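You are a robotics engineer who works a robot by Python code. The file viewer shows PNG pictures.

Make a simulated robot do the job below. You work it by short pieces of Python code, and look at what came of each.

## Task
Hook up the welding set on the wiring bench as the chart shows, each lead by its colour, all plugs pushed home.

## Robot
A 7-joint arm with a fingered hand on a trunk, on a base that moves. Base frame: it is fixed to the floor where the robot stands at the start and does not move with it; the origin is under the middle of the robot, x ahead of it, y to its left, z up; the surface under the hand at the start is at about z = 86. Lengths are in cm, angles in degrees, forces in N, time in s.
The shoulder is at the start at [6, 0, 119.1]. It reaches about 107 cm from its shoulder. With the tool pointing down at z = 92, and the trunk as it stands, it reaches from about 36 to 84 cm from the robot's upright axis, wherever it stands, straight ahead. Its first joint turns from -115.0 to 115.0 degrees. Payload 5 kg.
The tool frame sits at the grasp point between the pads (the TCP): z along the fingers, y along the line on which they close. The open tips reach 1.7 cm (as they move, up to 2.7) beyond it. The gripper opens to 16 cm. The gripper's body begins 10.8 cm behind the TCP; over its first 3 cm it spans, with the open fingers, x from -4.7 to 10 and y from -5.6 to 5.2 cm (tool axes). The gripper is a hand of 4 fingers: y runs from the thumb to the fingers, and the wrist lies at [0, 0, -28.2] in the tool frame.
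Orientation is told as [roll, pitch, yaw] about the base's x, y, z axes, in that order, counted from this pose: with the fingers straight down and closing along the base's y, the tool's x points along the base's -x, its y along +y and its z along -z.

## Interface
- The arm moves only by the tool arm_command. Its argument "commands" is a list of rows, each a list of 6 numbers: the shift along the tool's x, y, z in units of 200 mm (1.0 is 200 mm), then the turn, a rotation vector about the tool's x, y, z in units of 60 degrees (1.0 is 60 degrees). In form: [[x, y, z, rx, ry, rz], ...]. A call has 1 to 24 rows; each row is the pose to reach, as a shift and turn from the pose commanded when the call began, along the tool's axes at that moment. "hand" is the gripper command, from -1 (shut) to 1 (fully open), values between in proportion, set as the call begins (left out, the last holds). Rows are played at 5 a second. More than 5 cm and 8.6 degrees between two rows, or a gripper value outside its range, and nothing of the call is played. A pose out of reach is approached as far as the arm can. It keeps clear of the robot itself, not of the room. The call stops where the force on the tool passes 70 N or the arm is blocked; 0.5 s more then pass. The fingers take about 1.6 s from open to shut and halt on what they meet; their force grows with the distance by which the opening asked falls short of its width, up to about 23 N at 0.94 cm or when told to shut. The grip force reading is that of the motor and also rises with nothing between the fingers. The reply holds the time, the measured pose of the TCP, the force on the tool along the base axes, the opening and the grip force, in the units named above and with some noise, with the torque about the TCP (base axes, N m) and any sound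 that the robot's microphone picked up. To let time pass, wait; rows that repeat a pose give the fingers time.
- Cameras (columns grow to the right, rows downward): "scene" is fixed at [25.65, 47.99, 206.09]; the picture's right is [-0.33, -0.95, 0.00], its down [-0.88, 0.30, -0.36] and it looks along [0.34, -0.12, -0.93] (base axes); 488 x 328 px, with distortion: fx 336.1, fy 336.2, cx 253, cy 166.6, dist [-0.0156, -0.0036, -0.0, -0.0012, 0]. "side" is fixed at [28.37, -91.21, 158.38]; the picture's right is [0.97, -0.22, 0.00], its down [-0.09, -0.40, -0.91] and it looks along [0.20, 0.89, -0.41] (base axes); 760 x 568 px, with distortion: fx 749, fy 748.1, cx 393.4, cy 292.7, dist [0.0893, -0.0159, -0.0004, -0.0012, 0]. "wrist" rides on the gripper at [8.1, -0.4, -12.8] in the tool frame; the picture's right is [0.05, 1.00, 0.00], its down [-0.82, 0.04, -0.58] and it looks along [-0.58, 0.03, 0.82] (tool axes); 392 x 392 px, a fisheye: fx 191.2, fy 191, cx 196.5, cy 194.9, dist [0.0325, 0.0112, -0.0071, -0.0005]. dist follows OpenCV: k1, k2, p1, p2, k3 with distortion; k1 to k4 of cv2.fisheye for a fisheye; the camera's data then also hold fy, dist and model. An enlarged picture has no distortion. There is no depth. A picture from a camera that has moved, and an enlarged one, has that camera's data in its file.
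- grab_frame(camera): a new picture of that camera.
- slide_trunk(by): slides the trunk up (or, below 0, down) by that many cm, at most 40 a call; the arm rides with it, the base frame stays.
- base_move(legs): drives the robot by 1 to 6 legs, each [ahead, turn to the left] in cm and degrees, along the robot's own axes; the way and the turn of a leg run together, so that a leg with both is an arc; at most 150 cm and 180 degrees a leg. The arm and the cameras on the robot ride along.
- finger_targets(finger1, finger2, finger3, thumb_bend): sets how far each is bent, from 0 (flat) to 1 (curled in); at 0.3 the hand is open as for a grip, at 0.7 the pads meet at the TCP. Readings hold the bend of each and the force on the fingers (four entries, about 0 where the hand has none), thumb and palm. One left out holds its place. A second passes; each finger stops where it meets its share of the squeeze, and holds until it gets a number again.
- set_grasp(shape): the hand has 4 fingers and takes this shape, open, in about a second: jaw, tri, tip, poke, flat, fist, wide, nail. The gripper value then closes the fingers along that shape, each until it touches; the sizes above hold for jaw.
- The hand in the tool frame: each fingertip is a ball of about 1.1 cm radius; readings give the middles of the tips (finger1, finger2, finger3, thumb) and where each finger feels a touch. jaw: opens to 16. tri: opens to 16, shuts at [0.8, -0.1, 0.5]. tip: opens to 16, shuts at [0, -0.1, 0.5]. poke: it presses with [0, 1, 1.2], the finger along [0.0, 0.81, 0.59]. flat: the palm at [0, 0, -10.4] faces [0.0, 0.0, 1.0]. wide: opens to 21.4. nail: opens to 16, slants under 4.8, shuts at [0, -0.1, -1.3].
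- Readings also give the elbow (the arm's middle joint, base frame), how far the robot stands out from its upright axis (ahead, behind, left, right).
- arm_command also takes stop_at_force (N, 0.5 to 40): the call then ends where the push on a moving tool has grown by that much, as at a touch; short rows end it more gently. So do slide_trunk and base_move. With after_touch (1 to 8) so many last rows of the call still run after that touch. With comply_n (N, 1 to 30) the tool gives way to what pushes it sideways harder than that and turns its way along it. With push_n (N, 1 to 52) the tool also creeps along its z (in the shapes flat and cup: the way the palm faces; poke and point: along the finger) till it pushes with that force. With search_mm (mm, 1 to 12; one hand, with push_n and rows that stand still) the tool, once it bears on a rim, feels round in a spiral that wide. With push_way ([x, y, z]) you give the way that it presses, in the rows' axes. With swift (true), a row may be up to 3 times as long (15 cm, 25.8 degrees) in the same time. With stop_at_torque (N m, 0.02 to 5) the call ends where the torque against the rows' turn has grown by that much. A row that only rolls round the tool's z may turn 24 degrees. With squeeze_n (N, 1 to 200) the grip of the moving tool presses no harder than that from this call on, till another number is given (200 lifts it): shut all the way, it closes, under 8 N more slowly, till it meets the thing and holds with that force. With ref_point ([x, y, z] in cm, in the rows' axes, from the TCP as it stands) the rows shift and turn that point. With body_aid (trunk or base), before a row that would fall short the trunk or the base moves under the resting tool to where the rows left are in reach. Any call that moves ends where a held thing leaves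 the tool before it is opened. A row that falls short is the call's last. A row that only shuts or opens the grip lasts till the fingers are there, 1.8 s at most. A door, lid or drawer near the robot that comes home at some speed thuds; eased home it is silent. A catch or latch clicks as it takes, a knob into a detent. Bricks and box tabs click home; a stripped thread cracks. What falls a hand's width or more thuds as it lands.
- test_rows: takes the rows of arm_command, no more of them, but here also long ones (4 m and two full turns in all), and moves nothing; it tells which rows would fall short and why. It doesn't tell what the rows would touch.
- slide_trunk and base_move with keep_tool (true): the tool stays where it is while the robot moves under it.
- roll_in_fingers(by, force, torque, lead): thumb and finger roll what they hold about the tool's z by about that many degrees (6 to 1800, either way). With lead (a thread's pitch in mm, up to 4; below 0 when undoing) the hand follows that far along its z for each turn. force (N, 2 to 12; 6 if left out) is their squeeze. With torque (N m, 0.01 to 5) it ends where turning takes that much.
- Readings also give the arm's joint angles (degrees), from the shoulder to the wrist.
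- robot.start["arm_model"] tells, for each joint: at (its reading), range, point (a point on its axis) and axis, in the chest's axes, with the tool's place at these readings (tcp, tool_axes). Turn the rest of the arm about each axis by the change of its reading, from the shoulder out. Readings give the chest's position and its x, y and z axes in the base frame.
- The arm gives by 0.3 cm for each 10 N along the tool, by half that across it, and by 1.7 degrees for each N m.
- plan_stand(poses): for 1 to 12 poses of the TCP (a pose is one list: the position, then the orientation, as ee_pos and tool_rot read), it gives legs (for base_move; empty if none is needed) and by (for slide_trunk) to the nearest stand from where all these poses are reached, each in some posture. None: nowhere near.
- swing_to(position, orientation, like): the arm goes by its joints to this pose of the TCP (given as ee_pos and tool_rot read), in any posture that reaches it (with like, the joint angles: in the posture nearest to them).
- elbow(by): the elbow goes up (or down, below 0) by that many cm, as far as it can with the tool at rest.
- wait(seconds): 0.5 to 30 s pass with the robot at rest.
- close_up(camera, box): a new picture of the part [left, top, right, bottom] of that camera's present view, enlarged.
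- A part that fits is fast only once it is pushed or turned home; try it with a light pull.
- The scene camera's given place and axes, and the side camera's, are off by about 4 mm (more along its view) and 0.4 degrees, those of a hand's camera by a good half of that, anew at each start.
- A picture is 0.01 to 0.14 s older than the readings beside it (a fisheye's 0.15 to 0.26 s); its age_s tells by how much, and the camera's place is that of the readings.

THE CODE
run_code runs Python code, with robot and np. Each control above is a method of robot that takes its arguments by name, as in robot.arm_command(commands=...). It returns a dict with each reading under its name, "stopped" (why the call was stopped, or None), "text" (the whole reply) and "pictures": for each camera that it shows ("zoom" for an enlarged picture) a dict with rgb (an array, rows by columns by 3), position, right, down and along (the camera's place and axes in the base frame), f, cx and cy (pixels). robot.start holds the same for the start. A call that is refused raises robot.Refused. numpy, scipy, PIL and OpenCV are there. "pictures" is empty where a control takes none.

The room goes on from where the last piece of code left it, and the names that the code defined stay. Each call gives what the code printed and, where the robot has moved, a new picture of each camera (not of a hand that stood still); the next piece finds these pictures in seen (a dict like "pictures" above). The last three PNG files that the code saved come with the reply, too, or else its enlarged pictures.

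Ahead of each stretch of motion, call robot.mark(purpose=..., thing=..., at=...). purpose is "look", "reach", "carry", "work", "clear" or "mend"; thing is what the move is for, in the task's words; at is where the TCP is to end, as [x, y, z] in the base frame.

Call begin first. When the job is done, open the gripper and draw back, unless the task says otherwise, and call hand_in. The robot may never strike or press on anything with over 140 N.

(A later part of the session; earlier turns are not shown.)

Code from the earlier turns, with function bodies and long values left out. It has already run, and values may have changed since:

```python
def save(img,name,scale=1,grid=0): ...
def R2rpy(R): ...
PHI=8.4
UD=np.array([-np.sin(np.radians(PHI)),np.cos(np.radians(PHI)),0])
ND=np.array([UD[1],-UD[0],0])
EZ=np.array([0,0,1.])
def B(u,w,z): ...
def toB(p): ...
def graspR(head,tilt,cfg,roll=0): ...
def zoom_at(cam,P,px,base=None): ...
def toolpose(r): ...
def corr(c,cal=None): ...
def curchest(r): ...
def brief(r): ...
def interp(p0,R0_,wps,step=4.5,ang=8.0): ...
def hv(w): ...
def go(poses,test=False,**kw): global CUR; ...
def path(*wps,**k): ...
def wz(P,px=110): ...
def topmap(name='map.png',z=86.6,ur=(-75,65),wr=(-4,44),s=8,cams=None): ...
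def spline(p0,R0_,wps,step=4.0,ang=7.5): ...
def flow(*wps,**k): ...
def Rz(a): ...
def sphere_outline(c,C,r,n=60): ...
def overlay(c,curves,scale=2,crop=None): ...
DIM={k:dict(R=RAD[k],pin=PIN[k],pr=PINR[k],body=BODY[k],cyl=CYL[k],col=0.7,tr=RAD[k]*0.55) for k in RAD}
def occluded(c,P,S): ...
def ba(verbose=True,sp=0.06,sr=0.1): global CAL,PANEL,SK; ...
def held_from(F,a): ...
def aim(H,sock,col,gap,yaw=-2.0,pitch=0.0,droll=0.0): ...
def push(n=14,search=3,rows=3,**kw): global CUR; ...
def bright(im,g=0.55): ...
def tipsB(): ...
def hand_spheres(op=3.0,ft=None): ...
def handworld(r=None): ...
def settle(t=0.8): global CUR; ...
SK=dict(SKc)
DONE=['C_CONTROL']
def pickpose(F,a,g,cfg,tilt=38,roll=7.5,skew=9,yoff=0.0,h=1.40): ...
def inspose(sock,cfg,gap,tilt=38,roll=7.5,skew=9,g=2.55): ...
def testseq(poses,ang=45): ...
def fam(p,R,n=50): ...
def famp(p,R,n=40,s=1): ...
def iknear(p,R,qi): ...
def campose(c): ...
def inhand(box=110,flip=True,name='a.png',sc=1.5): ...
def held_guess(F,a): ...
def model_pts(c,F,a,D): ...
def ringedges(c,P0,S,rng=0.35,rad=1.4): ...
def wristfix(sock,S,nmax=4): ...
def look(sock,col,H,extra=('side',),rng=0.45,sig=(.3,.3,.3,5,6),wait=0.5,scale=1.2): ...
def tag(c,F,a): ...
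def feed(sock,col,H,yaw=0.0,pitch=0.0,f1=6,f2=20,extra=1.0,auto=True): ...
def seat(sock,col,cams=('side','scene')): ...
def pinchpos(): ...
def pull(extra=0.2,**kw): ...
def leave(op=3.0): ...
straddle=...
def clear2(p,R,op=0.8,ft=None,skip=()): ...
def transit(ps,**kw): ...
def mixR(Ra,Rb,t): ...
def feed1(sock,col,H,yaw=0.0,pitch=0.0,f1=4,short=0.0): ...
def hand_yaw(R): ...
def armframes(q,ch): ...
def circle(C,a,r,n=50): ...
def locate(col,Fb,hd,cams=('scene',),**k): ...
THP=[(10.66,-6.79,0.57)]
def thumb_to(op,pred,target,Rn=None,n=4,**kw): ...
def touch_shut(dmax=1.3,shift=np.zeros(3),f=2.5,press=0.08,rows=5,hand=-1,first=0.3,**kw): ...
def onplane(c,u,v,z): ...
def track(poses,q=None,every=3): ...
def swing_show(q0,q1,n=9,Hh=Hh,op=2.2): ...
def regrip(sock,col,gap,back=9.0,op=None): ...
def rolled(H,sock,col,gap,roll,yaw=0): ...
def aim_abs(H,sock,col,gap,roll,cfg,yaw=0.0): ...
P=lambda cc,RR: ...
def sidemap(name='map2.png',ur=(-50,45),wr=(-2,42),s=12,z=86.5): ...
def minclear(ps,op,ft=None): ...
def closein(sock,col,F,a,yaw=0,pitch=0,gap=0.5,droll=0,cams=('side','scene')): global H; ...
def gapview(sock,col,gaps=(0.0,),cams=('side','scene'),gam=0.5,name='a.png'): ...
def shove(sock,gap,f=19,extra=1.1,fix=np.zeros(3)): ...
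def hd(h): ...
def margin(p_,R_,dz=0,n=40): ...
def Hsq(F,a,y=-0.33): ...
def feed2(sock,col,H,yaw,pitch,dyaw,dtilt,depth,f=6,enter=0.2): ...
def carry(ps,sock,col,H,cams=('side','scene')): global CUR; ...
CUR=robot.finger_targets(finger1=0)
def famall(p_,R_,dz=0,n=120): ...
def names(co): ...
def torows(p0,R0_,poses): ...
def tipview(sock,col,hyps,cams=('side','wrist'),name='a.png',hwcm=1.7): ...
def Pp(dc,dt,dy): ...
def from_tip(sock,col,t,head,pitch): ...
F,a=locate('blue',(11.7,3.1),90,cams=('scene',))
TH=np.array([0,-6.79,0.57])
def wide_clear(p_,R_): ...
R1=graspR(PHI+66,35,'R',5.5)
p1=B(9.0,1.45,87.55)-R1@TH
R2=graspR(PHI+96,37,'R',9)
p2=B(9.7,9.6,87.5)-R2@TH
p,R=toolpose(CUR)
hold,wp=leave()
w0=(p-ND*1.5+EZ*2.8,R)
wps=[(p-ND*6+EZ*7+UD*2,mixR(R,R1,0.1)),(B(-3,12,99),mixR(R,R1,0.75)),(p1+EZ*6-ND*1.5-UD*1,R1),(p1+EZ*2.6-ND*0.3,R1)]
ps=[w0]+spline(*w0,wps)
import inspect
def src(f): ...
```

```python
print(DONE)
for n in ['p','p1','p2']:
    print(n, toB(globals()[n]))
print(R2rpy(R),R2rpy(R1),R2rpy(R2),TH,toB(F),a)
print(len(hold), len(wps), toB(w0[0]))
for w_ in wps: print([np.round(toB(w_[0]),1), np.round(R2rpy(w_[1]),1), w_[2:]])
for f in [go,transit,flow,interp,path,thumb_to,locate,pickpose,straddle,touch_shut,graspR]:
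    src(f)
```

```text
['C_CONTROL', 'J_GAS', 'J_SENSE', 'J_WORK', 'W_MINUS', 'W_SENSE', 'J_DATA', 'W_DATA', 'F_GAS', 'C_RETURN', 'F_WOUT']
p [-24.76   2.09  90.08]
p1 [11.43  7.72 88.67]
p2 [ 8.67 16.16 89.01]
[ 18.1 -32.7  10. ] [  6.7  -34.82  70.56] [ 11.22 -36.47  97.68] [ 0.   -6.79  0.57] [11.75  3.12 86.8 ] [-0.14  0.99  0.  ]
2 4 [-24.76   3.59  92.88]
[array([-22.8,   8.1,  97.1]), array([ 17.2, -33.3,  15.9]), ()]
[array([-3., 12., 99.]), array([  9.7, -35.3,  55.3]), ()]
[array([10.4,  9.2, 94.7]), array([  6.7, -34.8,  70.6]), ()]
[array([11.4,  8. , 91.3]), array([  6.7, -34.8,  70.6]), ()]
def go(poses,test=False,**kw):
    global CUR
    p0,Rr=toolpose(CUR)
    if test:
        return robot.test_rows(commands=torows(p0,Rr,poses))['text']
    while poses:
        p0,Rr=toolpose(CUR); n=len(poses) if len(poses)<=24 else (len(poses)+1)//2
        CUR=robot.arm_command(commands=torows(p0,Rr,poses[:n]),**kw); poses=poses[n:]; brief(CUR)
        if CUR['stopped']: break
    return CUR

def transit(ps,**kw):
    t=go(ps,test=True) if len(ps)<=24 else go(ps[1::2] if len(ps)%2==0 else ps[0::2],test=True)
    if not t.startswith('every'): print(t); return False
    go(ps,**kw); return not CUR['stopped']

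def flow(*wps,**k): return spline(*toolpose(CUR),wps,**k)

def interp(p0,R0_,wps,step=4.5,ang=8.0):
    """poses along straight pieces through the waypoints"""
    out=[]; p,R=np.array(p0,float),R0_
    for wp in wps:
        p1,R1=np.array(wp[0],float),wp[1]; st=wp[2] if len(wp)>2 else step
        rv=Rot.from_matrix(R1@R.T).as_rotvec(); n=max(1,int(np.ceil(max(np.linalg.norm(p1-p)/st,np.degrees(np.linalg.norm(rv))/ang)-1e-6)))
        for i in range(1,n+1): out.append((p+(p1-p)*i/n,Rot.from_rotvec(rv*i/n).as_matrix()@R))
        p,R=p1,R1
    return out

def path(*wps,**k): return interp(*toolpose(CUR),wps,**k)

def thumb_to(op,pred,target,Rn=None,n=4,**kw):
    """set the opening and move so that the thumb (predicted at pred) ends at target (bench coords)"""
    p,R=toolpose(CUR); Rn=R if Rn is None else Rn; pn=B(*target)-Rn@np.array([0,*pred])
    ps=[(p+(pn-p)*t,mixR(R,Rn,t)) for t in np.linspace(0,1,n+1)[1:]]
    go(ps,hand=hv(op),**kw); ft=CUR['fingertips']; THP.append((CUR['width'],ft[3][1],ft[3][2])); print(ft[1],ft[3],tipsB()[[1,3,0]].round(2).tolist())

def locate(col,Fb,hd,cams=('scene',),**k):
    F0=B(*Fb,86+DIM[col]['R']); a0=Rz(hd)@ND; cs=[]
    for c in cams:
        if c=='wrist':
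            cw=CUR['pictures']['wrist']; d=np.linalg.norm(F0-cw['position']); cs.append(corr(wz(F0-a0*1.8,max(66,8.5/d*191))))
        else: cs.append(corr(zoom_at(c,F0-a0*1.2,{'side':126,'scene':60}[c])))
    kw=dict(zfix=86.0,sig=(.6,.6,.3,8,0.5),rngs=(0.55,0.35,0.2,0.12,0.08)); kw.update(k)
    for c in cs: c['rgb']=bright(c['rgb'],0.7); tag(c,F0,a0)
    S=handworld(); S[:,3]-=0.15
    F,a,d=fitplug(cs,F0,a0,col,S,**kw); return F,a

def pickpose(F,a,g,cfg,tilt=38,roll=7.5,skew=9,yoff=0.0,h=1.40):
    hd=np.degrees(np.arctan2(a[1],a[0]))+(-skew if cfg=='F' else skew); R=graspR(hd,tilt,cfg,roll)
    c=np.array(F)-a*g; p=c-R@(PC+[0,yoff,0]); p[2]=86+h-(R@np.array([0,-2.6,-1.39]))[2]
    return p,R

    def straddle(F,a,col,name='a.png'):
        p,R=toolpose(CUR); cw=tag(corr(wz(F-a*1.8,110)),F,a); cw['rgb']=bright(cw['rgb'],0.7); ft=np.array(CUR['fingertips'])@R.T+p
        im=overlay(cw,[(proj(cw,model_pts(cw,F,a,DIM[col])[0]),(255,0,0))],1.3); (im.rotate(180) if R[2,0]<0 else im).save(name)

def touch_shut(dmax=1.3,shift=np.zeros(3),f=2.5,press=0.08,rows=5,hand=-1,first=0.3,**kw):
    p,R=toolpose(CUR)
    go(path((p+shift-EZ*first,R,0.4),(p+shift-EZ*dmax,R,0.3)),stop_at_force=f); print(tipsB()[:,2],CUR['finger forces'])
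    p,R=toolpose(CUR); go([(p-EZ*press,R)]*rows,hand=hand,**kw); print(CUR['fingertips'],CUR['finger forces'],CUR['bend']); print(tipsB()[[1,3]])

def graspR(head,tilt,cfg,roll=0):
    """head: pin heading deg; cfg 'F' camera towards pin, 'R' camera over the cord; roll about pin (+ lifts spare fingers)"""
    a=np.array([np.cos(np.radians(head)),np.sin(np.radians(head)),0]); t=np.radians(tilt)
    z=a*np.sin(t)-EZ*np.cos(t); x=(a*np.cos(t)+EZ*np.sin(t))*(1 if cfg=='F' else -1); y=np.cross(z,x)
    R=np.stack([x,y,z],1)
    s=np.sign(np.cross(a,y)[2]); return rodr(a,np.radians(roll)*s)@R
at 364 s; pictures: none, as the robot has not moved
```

```python
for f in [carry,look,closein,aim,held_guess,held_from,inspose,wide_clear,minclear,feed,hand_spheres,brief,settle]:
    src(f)
print(DIM)
print({k:toB(v) for k,v in SK.items()})
```

```text
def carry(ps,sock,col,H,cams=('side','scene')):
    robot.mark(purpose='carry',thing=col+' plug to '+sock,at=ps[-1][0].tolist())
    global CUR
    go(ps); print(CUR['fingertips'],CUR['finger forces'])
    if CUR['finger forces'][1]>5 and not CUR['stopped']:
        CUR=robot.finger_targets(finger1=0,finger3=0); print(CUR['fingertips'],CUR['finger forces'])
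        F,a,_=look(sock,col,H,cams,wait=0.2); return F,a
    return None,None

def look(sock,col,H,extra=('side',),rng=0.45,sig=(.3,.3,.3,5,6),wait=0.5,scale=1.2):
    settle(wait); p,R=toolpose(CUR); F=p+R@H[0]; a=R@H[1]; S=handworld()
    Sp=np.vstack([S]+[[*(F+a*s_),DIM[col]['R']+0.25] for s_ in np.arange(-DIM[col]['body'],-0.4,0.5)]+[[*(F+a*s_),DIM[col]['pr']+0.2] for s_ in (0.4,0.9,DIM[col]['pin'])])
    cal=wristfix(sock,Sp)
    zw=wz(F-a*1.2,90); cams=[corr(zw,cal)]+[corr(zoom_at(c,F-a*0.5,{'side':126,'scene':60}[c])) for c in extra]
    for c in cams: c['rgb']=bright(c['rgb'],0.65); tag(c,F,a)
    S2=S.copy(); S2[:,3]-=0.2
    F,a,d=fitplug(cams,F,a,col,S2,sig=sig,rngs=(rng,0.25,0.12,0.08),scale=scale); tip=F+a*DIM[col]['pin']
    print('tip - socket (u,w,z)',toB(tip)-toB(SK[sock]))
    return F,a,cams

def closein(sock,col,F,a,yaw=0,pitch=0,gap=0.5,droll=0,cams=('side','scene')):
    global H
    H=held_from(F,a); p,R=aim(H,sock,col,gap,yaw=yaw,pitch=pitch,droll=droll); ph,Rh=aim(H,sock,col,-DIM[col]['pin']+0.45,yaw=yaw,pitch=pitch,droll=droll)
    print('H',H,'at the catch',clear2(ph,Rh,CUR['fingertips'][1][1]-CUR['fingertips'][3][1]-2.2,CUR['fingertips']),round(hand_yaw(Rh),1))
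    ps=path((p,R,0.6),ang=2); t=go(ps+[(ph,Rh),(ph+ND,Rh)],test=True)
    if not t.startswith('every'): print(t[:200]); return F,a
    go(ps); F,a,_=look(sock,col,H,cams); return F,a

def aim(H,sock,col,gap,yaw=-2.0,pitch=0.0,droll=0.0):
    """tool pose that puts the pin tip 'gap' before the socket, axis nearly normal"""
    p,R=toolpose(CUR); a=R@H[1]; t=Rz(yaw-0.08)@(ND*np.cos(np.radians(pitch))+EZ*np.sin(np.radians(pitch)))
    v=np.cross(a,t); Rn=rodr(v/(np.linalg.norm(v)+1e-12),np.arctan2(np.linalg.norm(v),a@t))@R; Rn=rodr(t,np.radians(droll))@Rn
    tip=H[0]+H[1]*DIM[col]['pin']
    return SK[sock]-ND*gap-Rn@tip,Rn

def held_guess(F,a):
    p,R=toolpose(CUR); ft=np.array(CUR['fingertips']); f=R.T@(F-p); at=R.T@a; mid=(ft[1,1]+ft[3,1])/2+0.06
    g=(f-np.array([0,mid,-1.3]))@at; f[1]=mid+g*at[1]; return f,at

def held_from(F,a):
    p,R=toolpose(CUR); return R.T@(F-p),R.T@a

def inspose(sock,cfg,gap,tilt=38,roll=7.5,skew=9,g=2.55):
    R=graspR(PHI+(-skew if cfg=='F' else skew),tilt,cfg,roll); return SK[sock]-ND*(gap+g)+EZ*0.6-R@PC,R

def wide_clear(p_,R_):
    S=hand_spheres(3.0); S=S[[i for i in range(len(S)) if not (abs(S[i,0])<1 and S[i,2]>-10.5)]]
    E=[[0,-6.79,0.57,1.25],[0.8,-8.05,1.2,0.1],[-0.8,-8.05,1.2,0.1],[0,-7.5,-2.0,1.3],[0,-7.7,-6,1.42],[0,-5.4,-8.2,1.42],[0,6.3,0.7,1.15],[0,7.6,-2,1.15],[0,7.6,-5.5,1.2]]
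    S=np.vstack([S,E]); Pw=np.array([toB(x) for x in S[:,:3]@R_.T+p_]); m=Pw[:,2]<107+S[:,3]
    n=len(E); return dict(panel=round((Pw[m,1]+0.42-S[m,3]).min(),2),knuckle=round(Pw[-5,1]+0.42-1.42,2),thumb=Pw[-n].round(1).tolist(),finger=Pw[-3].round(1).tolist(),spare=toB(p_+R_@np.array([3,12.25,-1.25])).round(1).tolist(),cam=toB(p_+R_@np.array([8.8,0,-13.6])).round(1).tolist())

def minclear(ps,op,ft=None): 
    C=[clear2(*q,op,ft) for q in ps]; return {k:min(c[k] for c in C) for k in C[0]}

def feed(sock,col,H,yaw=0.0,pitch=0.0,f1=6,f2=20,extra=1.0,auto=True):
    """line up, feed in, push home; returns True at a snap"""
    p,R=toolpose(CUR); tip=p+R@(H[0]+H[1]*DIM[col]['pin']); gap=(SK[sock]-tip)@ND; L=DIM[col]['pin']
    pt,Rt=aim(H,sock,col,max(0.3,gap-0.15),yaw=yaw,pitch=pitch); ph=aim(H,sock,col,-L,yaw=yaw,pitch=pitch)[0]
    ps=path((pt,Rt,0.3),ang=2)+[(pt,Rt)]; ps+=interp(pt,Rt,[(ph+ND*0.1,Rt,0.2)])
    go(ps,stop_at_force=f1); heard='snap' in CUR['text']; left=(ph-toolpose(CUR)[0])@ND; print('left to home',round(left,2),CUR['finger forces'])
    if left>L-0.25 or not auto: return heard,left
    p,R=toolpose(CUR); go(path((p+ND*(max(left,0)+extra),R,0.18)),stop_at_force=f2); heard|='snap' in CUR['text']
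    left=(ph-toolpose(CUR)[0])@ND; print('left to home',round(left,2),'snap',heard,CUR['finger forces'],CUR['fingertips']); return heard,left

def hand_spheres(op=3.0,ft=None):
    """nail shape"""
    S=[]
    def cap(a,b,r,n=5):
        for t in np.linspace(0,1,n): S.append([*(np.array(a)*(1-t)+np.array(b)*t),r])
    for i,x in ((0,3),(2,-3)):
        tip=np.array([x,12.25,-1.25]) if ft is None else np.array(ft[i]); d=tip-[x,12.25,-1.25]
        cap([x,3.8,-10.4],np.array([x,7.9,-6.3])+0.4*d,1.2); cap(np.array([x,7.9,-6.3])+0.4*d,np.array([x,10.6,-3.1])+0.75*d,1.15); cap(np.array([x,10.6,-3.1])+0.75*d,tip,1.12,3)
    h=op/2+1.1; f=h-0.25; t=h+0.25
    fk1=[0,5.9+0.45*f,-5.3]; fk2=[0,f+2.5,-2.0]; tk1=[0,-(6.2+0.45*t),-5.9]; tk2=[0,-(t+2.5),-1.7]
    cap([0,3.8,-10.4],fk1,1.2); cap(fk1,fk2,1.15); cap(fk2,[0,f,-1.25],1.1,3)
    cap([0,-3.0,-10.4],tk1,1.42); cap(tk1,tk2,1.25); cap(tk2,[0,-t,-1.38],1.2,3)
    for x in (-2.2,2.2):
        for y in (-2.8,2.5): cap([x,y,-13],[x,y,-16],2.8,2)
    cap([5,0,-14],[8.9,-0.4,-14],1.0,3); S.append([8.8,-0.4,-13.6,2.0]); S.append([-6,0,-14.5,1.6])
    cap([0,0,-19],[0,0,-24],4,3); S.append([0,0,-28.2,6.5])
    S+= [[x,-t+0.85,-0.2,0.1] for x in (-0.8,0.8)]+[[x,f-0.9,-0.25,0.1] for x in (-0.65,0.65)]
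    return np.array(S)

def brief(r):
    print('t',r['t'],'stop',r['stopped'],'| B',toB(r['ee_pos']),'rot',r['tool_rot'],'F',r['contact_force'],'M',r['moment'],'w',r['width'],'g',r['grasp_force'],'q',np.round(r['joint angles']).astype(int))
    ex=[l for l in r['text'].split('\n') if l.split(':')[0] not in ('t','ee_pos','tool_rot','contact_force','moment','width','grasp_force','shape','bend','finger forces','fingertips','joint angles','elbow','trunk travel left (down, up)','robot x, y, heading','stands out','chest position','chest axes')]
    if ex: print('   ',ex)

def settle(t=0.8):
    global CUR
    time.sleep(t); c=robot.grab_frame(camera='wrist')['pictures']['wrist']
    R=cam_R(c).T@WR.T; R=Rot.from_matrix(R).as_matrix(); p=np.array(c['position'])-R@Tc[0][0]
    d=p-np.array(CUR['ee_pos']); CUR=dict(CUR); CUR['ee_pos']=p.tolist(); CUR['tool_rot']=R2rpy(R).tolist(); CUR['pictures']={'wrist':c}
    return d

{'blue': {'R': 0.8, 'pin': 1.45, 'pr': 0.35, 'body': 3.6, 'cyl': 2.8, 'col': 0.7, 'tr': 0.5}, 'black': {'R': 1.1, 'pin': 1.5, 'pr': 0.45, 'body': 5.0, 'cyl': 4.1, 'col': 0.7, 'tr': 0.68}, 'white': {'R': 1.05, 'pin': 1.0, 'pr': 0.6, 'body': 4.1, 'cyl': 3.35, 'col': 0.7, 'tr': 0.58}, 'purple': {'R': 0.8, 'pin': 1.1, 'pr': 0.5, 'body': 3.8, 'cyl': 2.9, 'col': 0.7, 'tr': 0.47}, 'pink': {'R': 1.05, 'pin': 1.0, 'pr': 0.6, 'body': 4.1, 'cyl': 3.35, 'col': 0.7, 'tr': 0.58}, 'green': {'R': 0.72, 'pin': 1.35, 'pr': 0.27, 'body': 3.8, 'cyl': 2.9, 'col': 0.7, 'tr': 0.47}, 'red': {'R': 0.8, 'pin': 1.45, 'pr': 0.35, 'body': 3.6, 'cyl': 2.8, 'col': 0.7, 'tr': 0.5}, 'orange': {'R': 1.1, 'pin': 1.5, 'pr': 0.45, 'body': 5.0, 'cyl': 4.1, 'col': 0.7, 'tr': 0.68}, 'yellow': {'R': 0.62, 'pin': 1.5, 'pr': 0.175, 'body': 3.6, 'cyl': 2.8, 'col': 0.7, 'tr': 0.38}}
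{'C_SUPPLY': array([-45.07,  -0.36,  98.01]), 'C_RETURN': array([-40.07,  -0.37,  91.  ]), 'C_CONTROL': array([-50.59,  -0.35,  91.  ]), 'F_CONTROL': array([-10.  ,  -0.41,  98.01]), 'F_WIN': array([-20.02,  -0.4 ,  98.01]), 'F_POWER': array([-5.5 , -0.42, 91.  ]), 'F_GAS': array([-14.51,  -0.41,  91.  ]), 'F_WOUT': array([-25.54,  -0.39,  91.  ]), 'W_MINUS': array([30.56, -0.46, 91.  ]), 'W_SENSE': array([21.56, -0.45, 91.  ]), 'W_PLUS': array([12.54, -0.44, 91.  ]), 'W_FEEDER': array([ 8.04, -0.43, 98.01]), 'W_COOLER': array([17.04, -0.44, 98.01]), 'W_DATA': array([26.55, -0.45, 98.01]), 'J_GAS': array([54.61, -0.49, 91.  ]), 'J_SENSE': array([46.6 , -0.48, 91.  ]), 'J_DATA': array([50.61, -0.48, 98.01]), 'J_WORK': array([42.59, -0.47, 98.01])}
at 364 s; pictures: none, as the robot has not moved
```

```python
sidemap('map2.png'); topmap('map.png')
c=robot.grab_frame(camera='side')['pictures']['side']; save(c['rgb'],'a.png',1.5)
```

```text
at 364 s; pictures: map2.png, map.png, a.png
```

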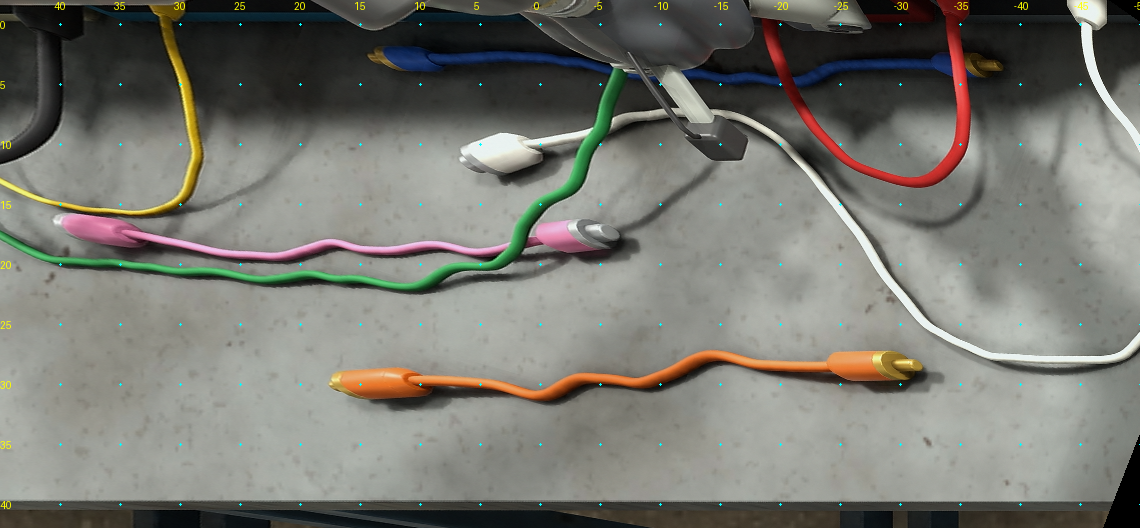

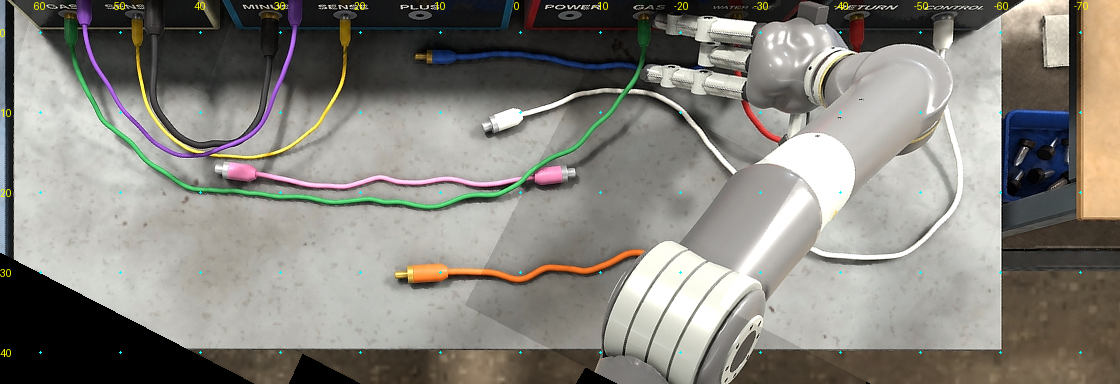

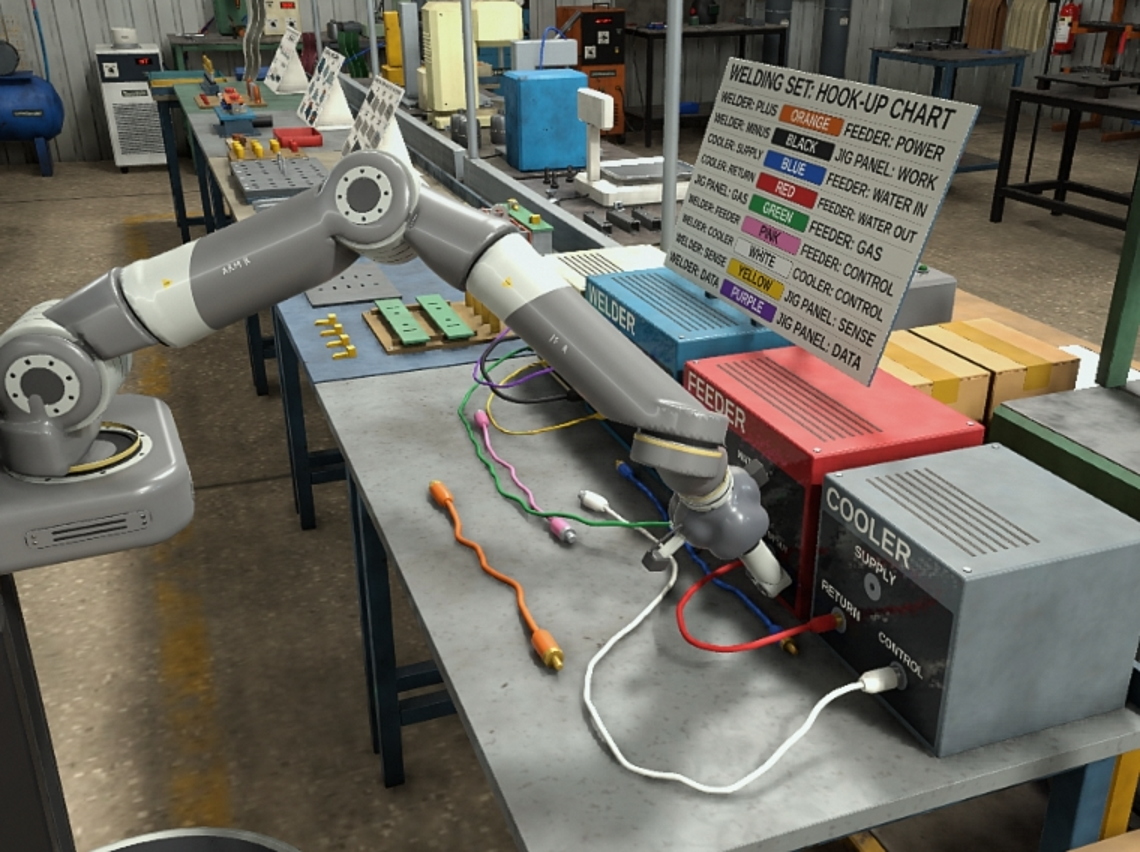

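```python
robot.mark(purpose='clear',thing='red plug',at=w0[0].tolist())
go(hold+interp(p,R,[(*w0,1.6)]),hand=hv(2.7))
if not CUR['stopped']:
    robot.mark(purpose='reach',thing='blue plug',at=p1.tolist())
    ok=transit(flow(*wps),hand=hv(10.7))
    print(CUR['fingertips'],CUR['finger forces']); print(tipsB().round(2))
    settle(0.3)
    pp,RR=toolpose(CUR)
    zs=corr(zoom_at('side',B(9,2,89),110)); zc=corr(zoom_at('scene',B(9,2,89),60)); zw=wz(B(9,2,88),150)
    save(bright(zs['rgb'],0.6),'a.png'); save(bright(zc['rgb'],0.6),'b.png'); save(bright(zw['rgb'],0.6)[::-1,::-1],'c.png')
```

```text
t 366.5 stop None | B [-24.88   4.06  92.75] rot [18.0, -32.7, 10.0] F [-0.5, 0.7, 0.0] M [0.01, -0.02, 0.04] w 2.8 g 0.0 q [ 17  55 -33  78 -84 -73  27]
    ["joints allow a turn about the tool's z of: [140.0, -200.0]"]
t 369.4 stop None | B [11.51  8.02 91.33] rot [7.2, -34.9, 70.3] F [-0.2, 0.6, 0.2] M [-0.02, -0.04, 0.03] w 10.43 g 0.0 q [ -8  48 -26  90 -93 -72  -3]
    ["joints allow a turn about the tool's z of: [170.0, -170.0]"]
[[2.98, 12.44, -1.42], [0.02, 6.34, 0.72], [-3.02, 12.38, -1.42], [0.01, -6.62, 0.29]] [0.0, 0.1, 0.0, 0.0, 0.0, 0.0]
[[13.58 20.7  92.06]
 [14.46 13.68 91.38]
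 [17.9  18.33 95.49]
 [ 8.99  1.96 90.41]]
at 369 s; pictures: scene, wrist, side, a.png, b.png, c.png
```

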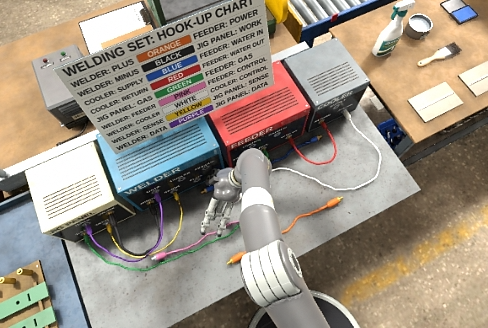

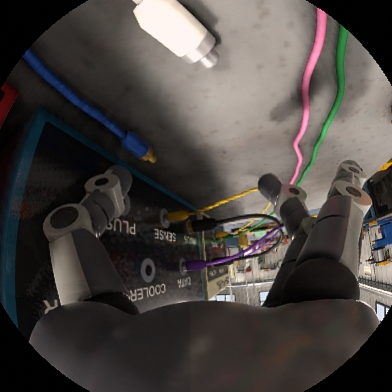

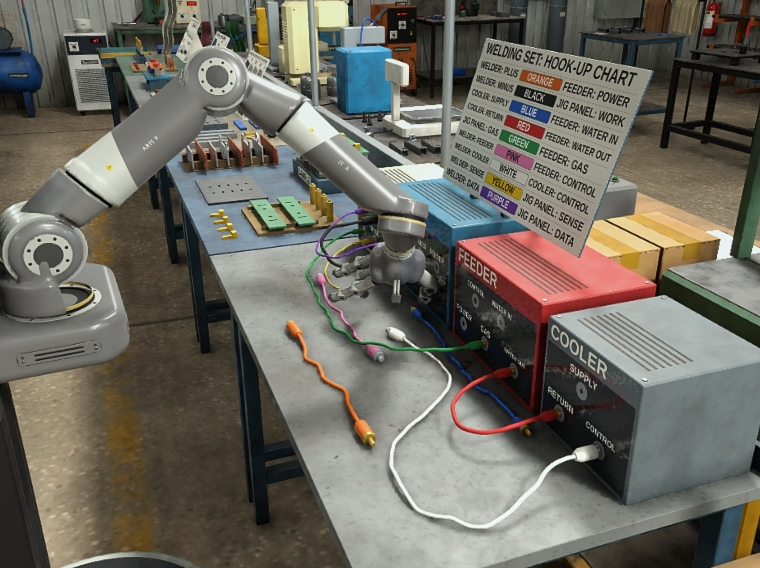

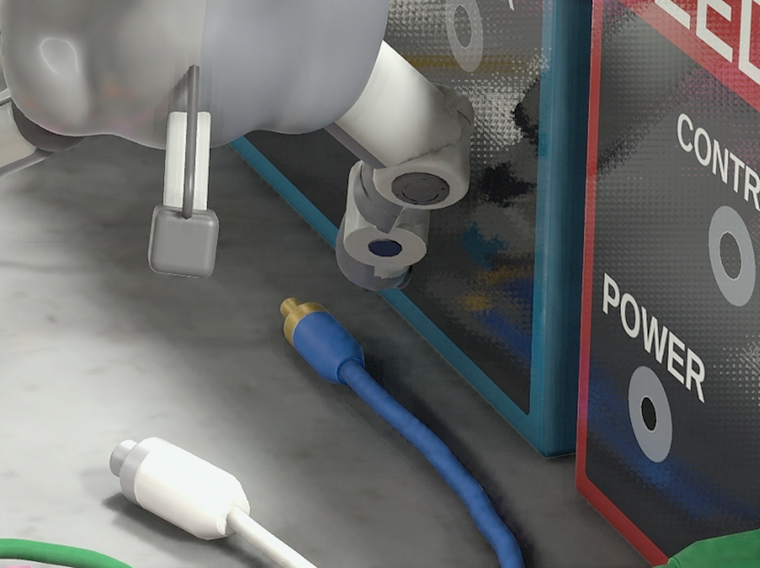

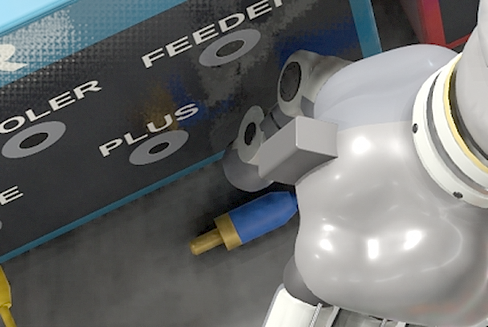

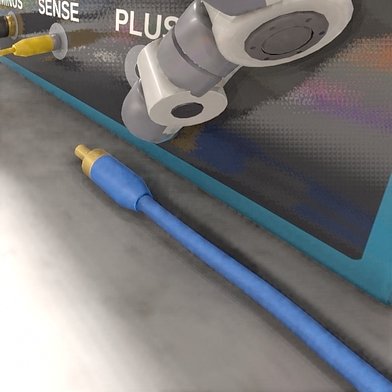

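```python
TH=np.array(CUR['fingertips'][3]); pp,RR=toolpose(CUR)
p1=B(9.0,1.52,87.5)-R1@TH; print(wide_clear(p1,R1), wide_clear(pp,RR))
go(path((p1+EZ*1.6,R1,0.6),(p1,R1,0.45)),stop_at_force=3)
print(CUR['fingertips'],CUR['finger forces']); print(tipsB().round(2))
settle(0.3)
zs=corr(zoom_at('side',B(9,2,89),110)); zc=corr(zoom_at('scene',B(9,2,89),60)); zw=wz(B(9,2,88),150)
save(bright(zs['rgb'],0.6),'a.png'); save(bright(zc['rgb'],0.6),'b.png'); save(bright(zw['rgb'],0.6)[::-1,::-1],'c.png')
```

```text
{'panel': np.float64(0.08), 'knuckle': np.float64(0.55), 'thumb': [9.1, 1.3, 87.3], 'finger': [14.5, 13.2, 88.4], 'spare': [13.6, 20.1, 88.9], 'cam': [-2.4, 13.2, 94.4]} {'panel': np.float64(0.46), 'knuckle': np.float64(0.88), 'thumb': [9.1, 1.7, 90.2], 'finger': [14.5, 13.6, 91.4], 'spare': [13.6, 20.5, 91.9], 'cam': [-2.4, 13.4, 97.4]}
t 371.1 stop None | B [11.36  7.48 88.48] rot [6.4, -34.8, 70.7] F [0.2, 0.3, -1.0] M [-0.01, 0.0, 0.04] w 10.43 g 0.1 q [ -8  51 -25  90 -92 -70  -7]
    ["joints allow a turn about the tool's z of: [170.0, -160.0]"]
[[2.98, 12.44, -1.42], [0.02, 6.34, 0.72], [-3.02, 12.38, -1.42], [0.01, -6.62, 0.29]] [0.0, 0.1, 0.0, 0.0, 0.1, 0.0]
[[13.45 20.16 89.08]
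 [14.31 13.13 88.46]
 [17.79 17.82 92.5 ]
 [ 8.82  1.41 87.63]]
at 371 s; pictures: scene, wrist, side, a.png, b.png, c.png
```

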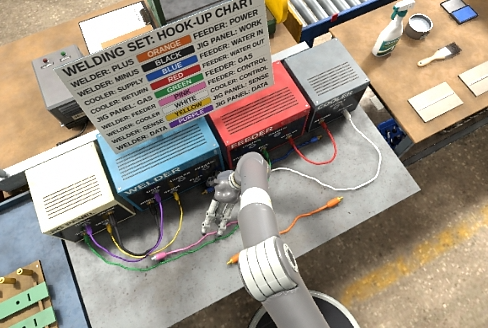

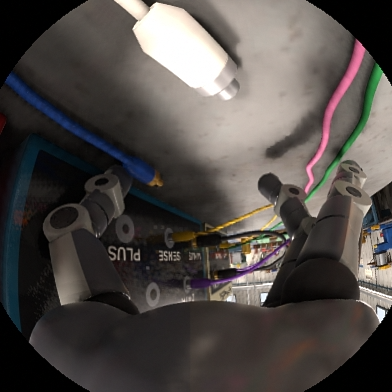

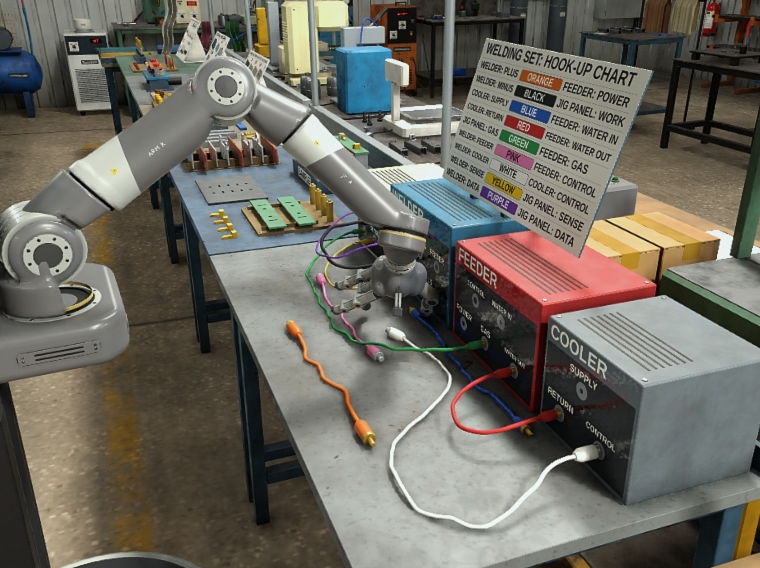

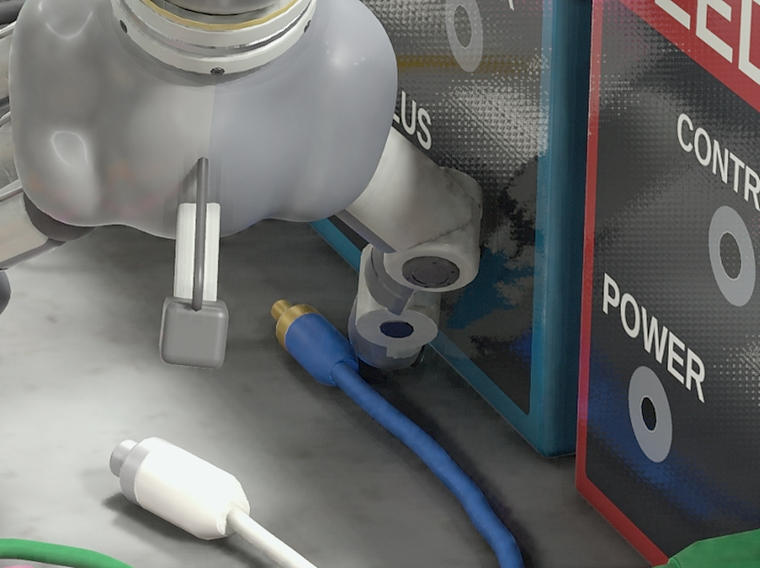

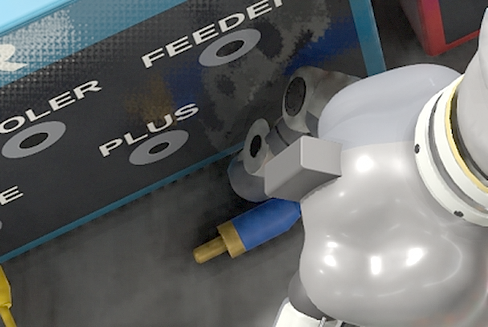

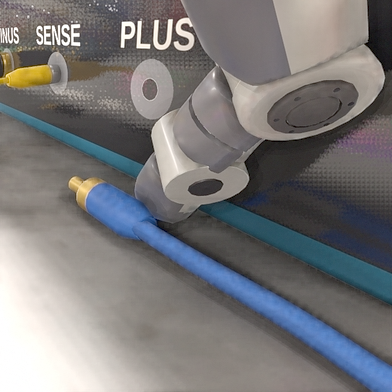

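```python
def slide(target,Rn,n=6,**kw):
    pp,RR=toolpose(CUR); th=np.array(CUR['fingertips'][3]); a0=pp+RR@th; a1=B(*target); ps=[]
    for t in np.linspace(0,1,n+1)[1:]:
        Rt=mixR(RR,Rn,t); ps.append((a0+(a1-a0)*t-Rt@th,Rt))
    print([wide_clear(*q)['panel'] for q in ps]); go(ps,**kw); print(tipsB().round(2),CUR['finger forces'])
robot.mark(purpose='work',thing='blue plug (slide it off the panel)',at=p2.tolist())
slide((9.2,6.0,87.45),mixR(R1,R2,0.55),n=6)
settle(0.3)
zs=corr(zoom_at('side',B(7,7,87),130)); zc=corr(zoom_at('scene',B(9,7,87),60)); zw=wz(B(9,7,87),150)
save(bright(zs['rgb'],0.6),'a.png'); save(bright(zc['rgb'],0.6),'b.png'); save(bright(zw['rgb'],0.6)[::-1,::-1],'c.png')
```

```text
[np.float64(0.82), np.float64(1.5), np.float64(2.14), np.float64(2.67), np.float64(3.21), np.float64(3.76)]
t 372.9 stop None | B [ 9.79 12.44 88.62] rot [8.4, -35.9, 85.7] F [1.0, 0.3, 3.0] M [-0.03, -0.28, -0.02] w 10.62 g 0.1 q [ -4  51 -24  88 -96 -82 -13]
    ['touch: [-, -, -, [0.73, -7.47, 1.54]]', "joints allow a turn about the tool's z of: [180.0, -160.0]"]
[[ 8.26 25.19 89.48]
 [11.06 18.69 88.78]
 [12.99 24.06 92.99]
 [ 9.1   5.85 87.47]] [0.0, 0.0, 0.0, 0.1, 3.2, 0.0]
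at 373 s; pictures: scene, wrist, side, a.png, b.png, c.png
```

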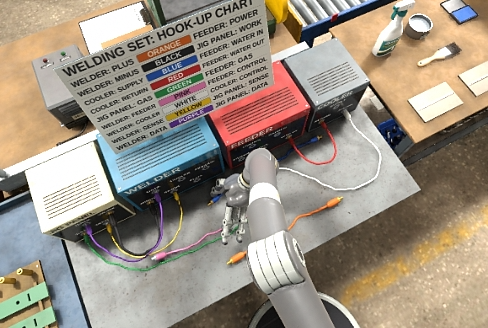

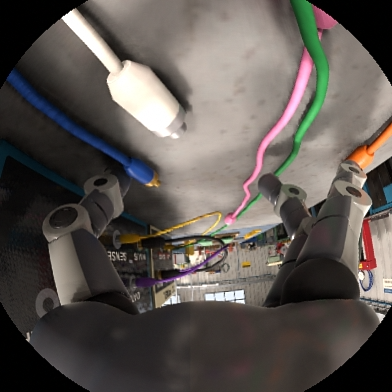

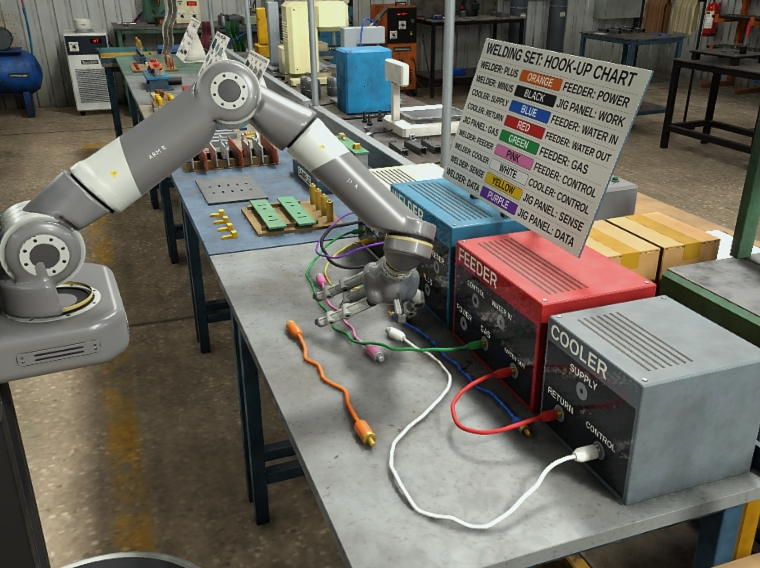

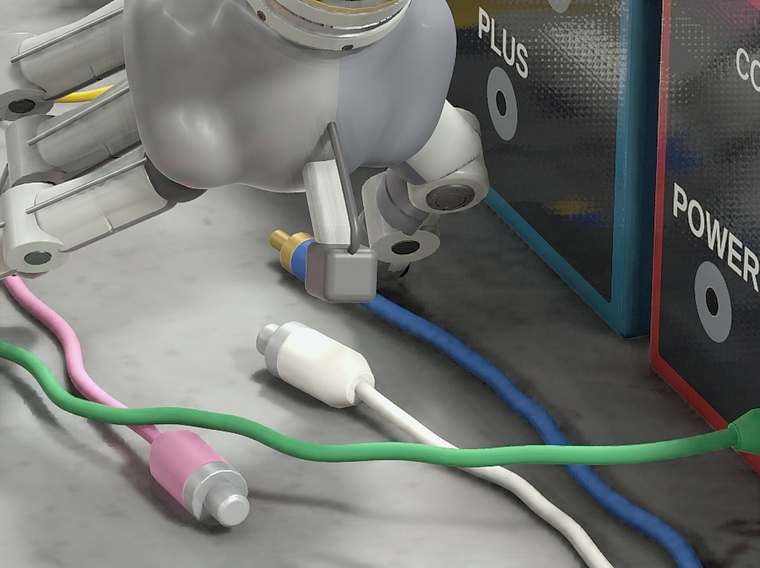

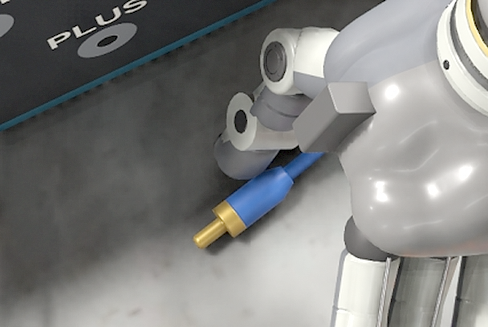

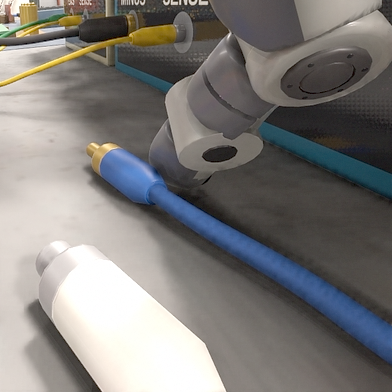

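```python
F,a=locate('blue',(11.5,8.5),105,('scene','side'))
print(toB(F),np.degrees(np.arctan2(a[1],a[0]))-PHI)
for ww in (9.5,10.5,11.5):
  for hd in (105,112):
    aa=Rz(hd)@ND; FF=B(11.2,ww+0.6,86.8)
    pk=pickpose(FF,aa,2.5,'R',tilt=39,roll=9.5,skew=3)
    print(ww,hd,clear2(*pk,2.7))
```

```text
blue face B [11.46  8.32 86.77] head 101.9 pitch -0.1 sd [0.01 0.01 0.02 0.33 0.46] n [61, 16] {}
[11.46  8.32 86.77] 101.8534193606365
9.5 105 {'table': -0.04, 'panel': -4.41, 'plug': (7.1, 'F_GAS'), 'cord': (7.4, 'F_GAS')}
9.5 112 {'table': -0.04, 'panel': -5.12, 'plug': (7.9, 'F_GAS'), 'cord': (8.3, 'F_GAS')}
10.5 105 {'table': -0.04, 'panel': -3.59, 'plug': (7.3, 'F_GAS'), 'cord': (7.4, 'F_GAS')}
10.5 112 {'table': -0.04, 'panel': -5.03, 'plug': (7.9, 'F_GAS'), 'cord': (8.2, 'F_GAS')}
11.5 105 {'table': -0.04, 'panel': -2.67, 'plug': (7.6, 'F_GAS'), 'cord': (7.4, 'F_GAS')}
11.5 112 {'table': -0.04, 'panel': -4.46, 'plug': (8.0, 'F_GAS'), 'cord': (8.2, 'F_GAS')}
at 373 s; pictures: fit.png
```

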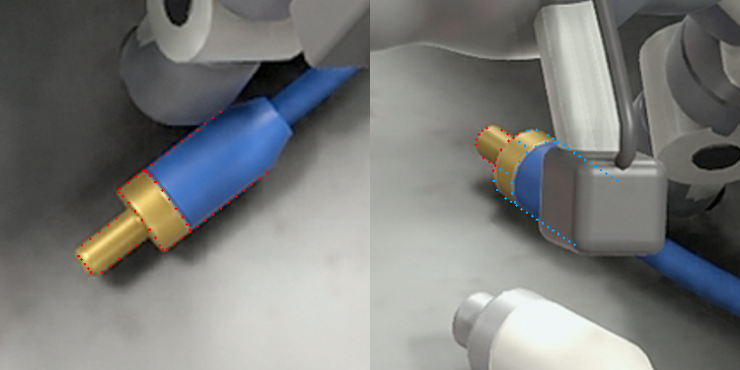

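```python
print(PHI)
for ww in (10,11.5,13):
  for hd in (80,86,92,98):
    out=[]
    for tilt,roll in ((38,8.5),(38,6.5),(33,8)):
        aa=Rz(hd)@ND; FF=B(9,ww,86.8)+aa*2.5
        pk=pickpose(FF,aa,2.5,'R',tilt=tilt,roll=roll,skew=0)
        c=clear2(*pk,2.7); out.append((c['panel'],c['table'],toB(pk[0]+pk[1]@np.array([3,12.4,-1.4])).round(1).tolist()))
    print(ww,hd,out)
```

```text
8.4
10 80 [(1.96, -0.0, [8.8, 23.0, 87.8]), (2.05, -0.04, [8.8, 23.0, 87.3]), (1.9, -0.02, [8.7, 23.0, 87.9])]
10 86 [(1.57, -0.0, [7.5, 22.9, 87.8]), (1.67, -0.04, [7.5, 22.9, 87.3]), (1.54, -0.02, [7.3, 22.9, 87.9])]
10 92 [(0.62, -0.0, [6.1, 22.7, 87.8]), (1.34, -0.04, [6.1, 22.6, 87.3]), (1.11, -0.02, [6.0, 22.6, 87.9])]
10 98 [(-1.01, -0.0, [4.8, 22.3, 87.8]), (-0.31, -0.04, [4.8, 22.3, 87.3]), (-0.23, -0.02, [4.7, 22.2, 87.9])]
11.5 80 [(3.46, -0.0, [8.8, 24.5, 87.8]), (3.55, -0.04, [8.8, 24.5, 87.3]), (3.4, -0.02, [8.7, 24.5, 87.9])]
11.5 86 [(3.07, -0.0, [7.5, 24.4, 87.8]), (3.17, -0.04, [7.5, 24.4, 87.3]), (3.04, -0.02, [7.3, 24.4, 87.9])]
11.5 92 [(2.09, -0.0, [6.1, 24.2, 87.8]), (2.81, -0.04, [6.1, 24.1, 87.3]), (2.51, -0.02, [6.0, 24.1, 87.9])]
11.5 98 [(0.43, -0.0, [4.8, 23.8, 87.8]), (1.14, -0.04, [4.8, 23.8, 87.3]), (1.11, -0.02, [4.7, 23.7, 87.9])]
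13 80 [(4.96, -0.0, [8.8, 26.0, 87.8]), (5.05, -0.04, [8.8, 26.0, 87.3]), (4.9, -0.02, [8.7, 26.0, 87.9])]
13 86 [(4.57, -0.0, [7.5, 25.9, 87.8]), (4.67, -0.04, [7.5, 25.9, 87.3]), (4.54, -0.02, [7.3, 25.9, 87.9])]
13 92 [(3.56, -0.0, [6.1, 25.7, 87.8]), (4.29, -0.04, [6.1, 25.6, 87.3]), (3.93, -0.02, [6.0, 25.6, 87.9])]
13 98 [(1.89, -0.0, [4.8, 25.3, 87.8]), (2.61, -0.04, [4.8, 25.3, 87.3]), (2.51, -0.02, [4.7, 25.2, 87.9])]
at 373 s; pictures: none, as the robot has not moved
```

```python
R2=graspR(PHI+90,37,'R',7.0)
pp,RR=toolpose(CUR); th=np.array(CUR['fingertips'][3]); a0=pp+RR@th
pts=[B(8.75,6.15,87.58),B(8.4,6.7,87.56),B(8.3,7.5,87.55),B(8.25,8.3,87.55),B(8.2,9.0,87.55),B(8.2,9.6,87.55)]
ps=[(x-mixR(RR,R2,(i+1)/6)@th,mixR(RR,R2,(i+1)/6)) for i,x in enumerate(pts)]
print([wide_clear(*q) for q in ps[-1:]]); robot.mark(purpose='work',thing='blue plug (slide it off the panel)',at=ps[-1][0].tolist())
go(ps); print(tipsB().round(2),CUR['finger forces'])
settle(0.3)
F,a=locate('blue',(11.2,11.7),95,('scene','side'))
zw=wz(B(9,11,87),150); save(bright(zw['rgb'],0.6)[::-1,::-1],'c.png')
```

```text
[{'panel': np.float64(6.99), 'knuckle': np.float64(6.99), 'thumb': [8.3, 9.5, 87.4], 'finger': [8.4, 22.5, 88.9], 'spare': [4.8, 28.5, 89.4], 'cam': [-7.2, 15.5, 94.2]}]
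t 374.7 stop None | B [ 7.88 16.26 88.8 ] rot [9.2, -37.0, 92.8] F [-0.8, -1.1, 1.2] M [0.03, -0.13, -0.04] w 10.72 g 0.0 q [ -2  51 -23  91 -99 -87 -18]
    ['touch: [-, -, -, [0.69, -7.07, 1.6]]', "joints allow a turn about the tool's z of: [190.0, -180.0]"]
[[ 4.66 28.68 89.71]
 [ 8.31 22.62 89.03]
 [ 9.43 28.16 93.32]
 [ 8.16  9.72 87.62]] [0.1, 0.1, 0.0, 0.0, 1.6, 0.1]
blue face B [10.42 12.09 86.46] head 88.8 pitch -15.7 sd [0.01 0.02 0.01 0.55 0.49] n [46, 52] {}
at 375 s; pictures: scene, wrist, side, fit.png, c.png
```

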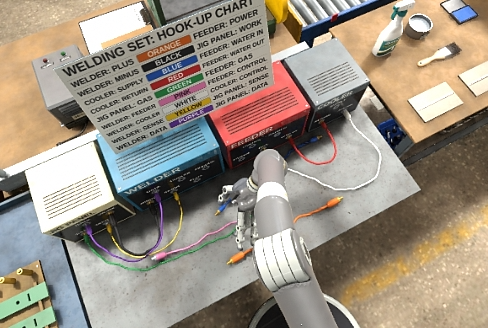

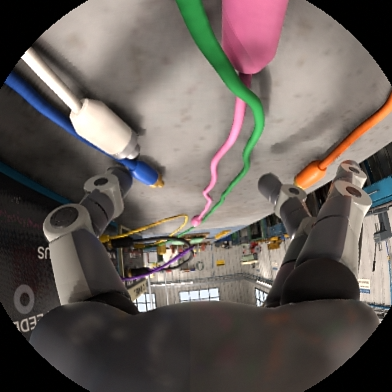

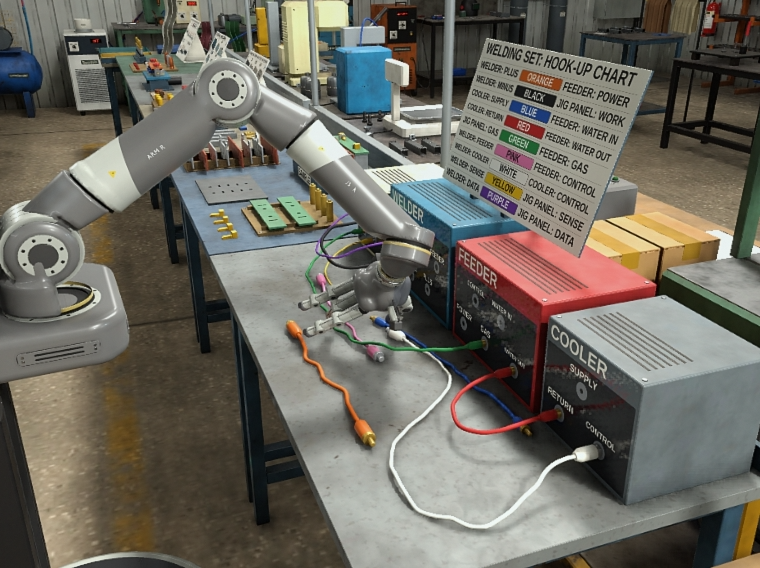

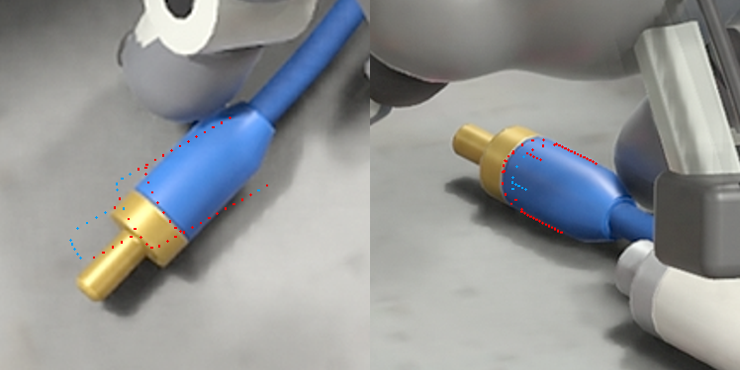

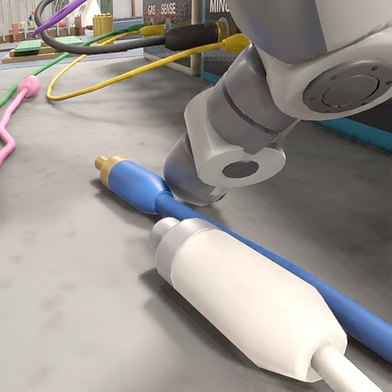

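```python
F,a=locate('blue',(11.0,12.8),114,('scene','side'))
hdp=np.degrees(np.arctan2(a[1],a[0]))-PHI
for sk in (0,-6,-10,-14,-18):
  for tilt,roll in ((38,8.5),(38,7),(34,7.5)):
    pk=pickpose(F,a,2.4,'R',tilt=tilt,roll=roll,skew=sk)
    c=clear2(*pk,2.7); print(sk,tilt,roll,c['panel'],c['table'],toB(pk[0]+pk[1]@np.array([3,12.4,-1.4])).round(1).tolist(),toB(pk[0]+pk[1]@np.array([0,-5.2,-1.7])).round(1).tolist())
```

```text
blue face B [10.67 12.68 86.79] head 110.5 pitch -0.2 sd [0.01 0.01 0.01 0.32 0.31] n [61, 60] {}
0 38 8.5 -2.4 -0.0 [1.7, 22.9, 87.8] [10.0, 7.1, 87.3]
0 38 7 -1.93 -0.03 [1.7, 22.9, 87.4] [10.0, 7.1, 87.3]
0 34 7.5 -1.23 -0.02 [1.6, 22.9, 87.7] [10.0, 7.1, 87.3]
-6 38 8.5 -0.94 -0.0 [2.9, 23.6, 87.8] [9.4, 7.0, 87.3]
-6 38 7 -0.43 -0.03 [2.9, 23.6, 87.4] [9.4, 7.0, 87.3]
-6 34 7.5 0.01 -0.02 [2.8, 23.5, 87.7] [9.5, 7.0, 87.3]
-10 38 8.5 0.1 -0.0 [3.7, 23.9, 87.8] [9.1, 6.9, 87.3]
-10 38 7 0.62 -0.03 [3.7, 23.9, 87.4] [9.1, 6.9, 87.3]
-10 34 7.5 0.91 -0.02 [3.6, 23.9, 87.7] [9.1, 6.9, 87.3]
-14 38 8.5 1.18 -0.0 [4.6, 24.2, 87.8] [8.8, 6.9, 87.3]
-14 38 7 1.71 -0.03 [4.6, 24.2, 87.4] [8.8, 6.9, 87.3]
-14 34 7.5 1.86 -0.02 [4.5, 24.2, 87.7] [8.8, 6.9, 87.3]
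-18 38 8.5 2.29 -0.0 [5.5, 24.5, 87.8] [8.4, 6.9, 87.3]
-18 38 7 2.83 -0.03 [5.5, 24.5, 87.4] [8.4, 6.9, 87.3]
-18 34 7.5 2.84 -0.02 [5.3, 24.4, 87.7] [8.4, 6.9, 87.3]
at 375 s; pictures: fit.png
```

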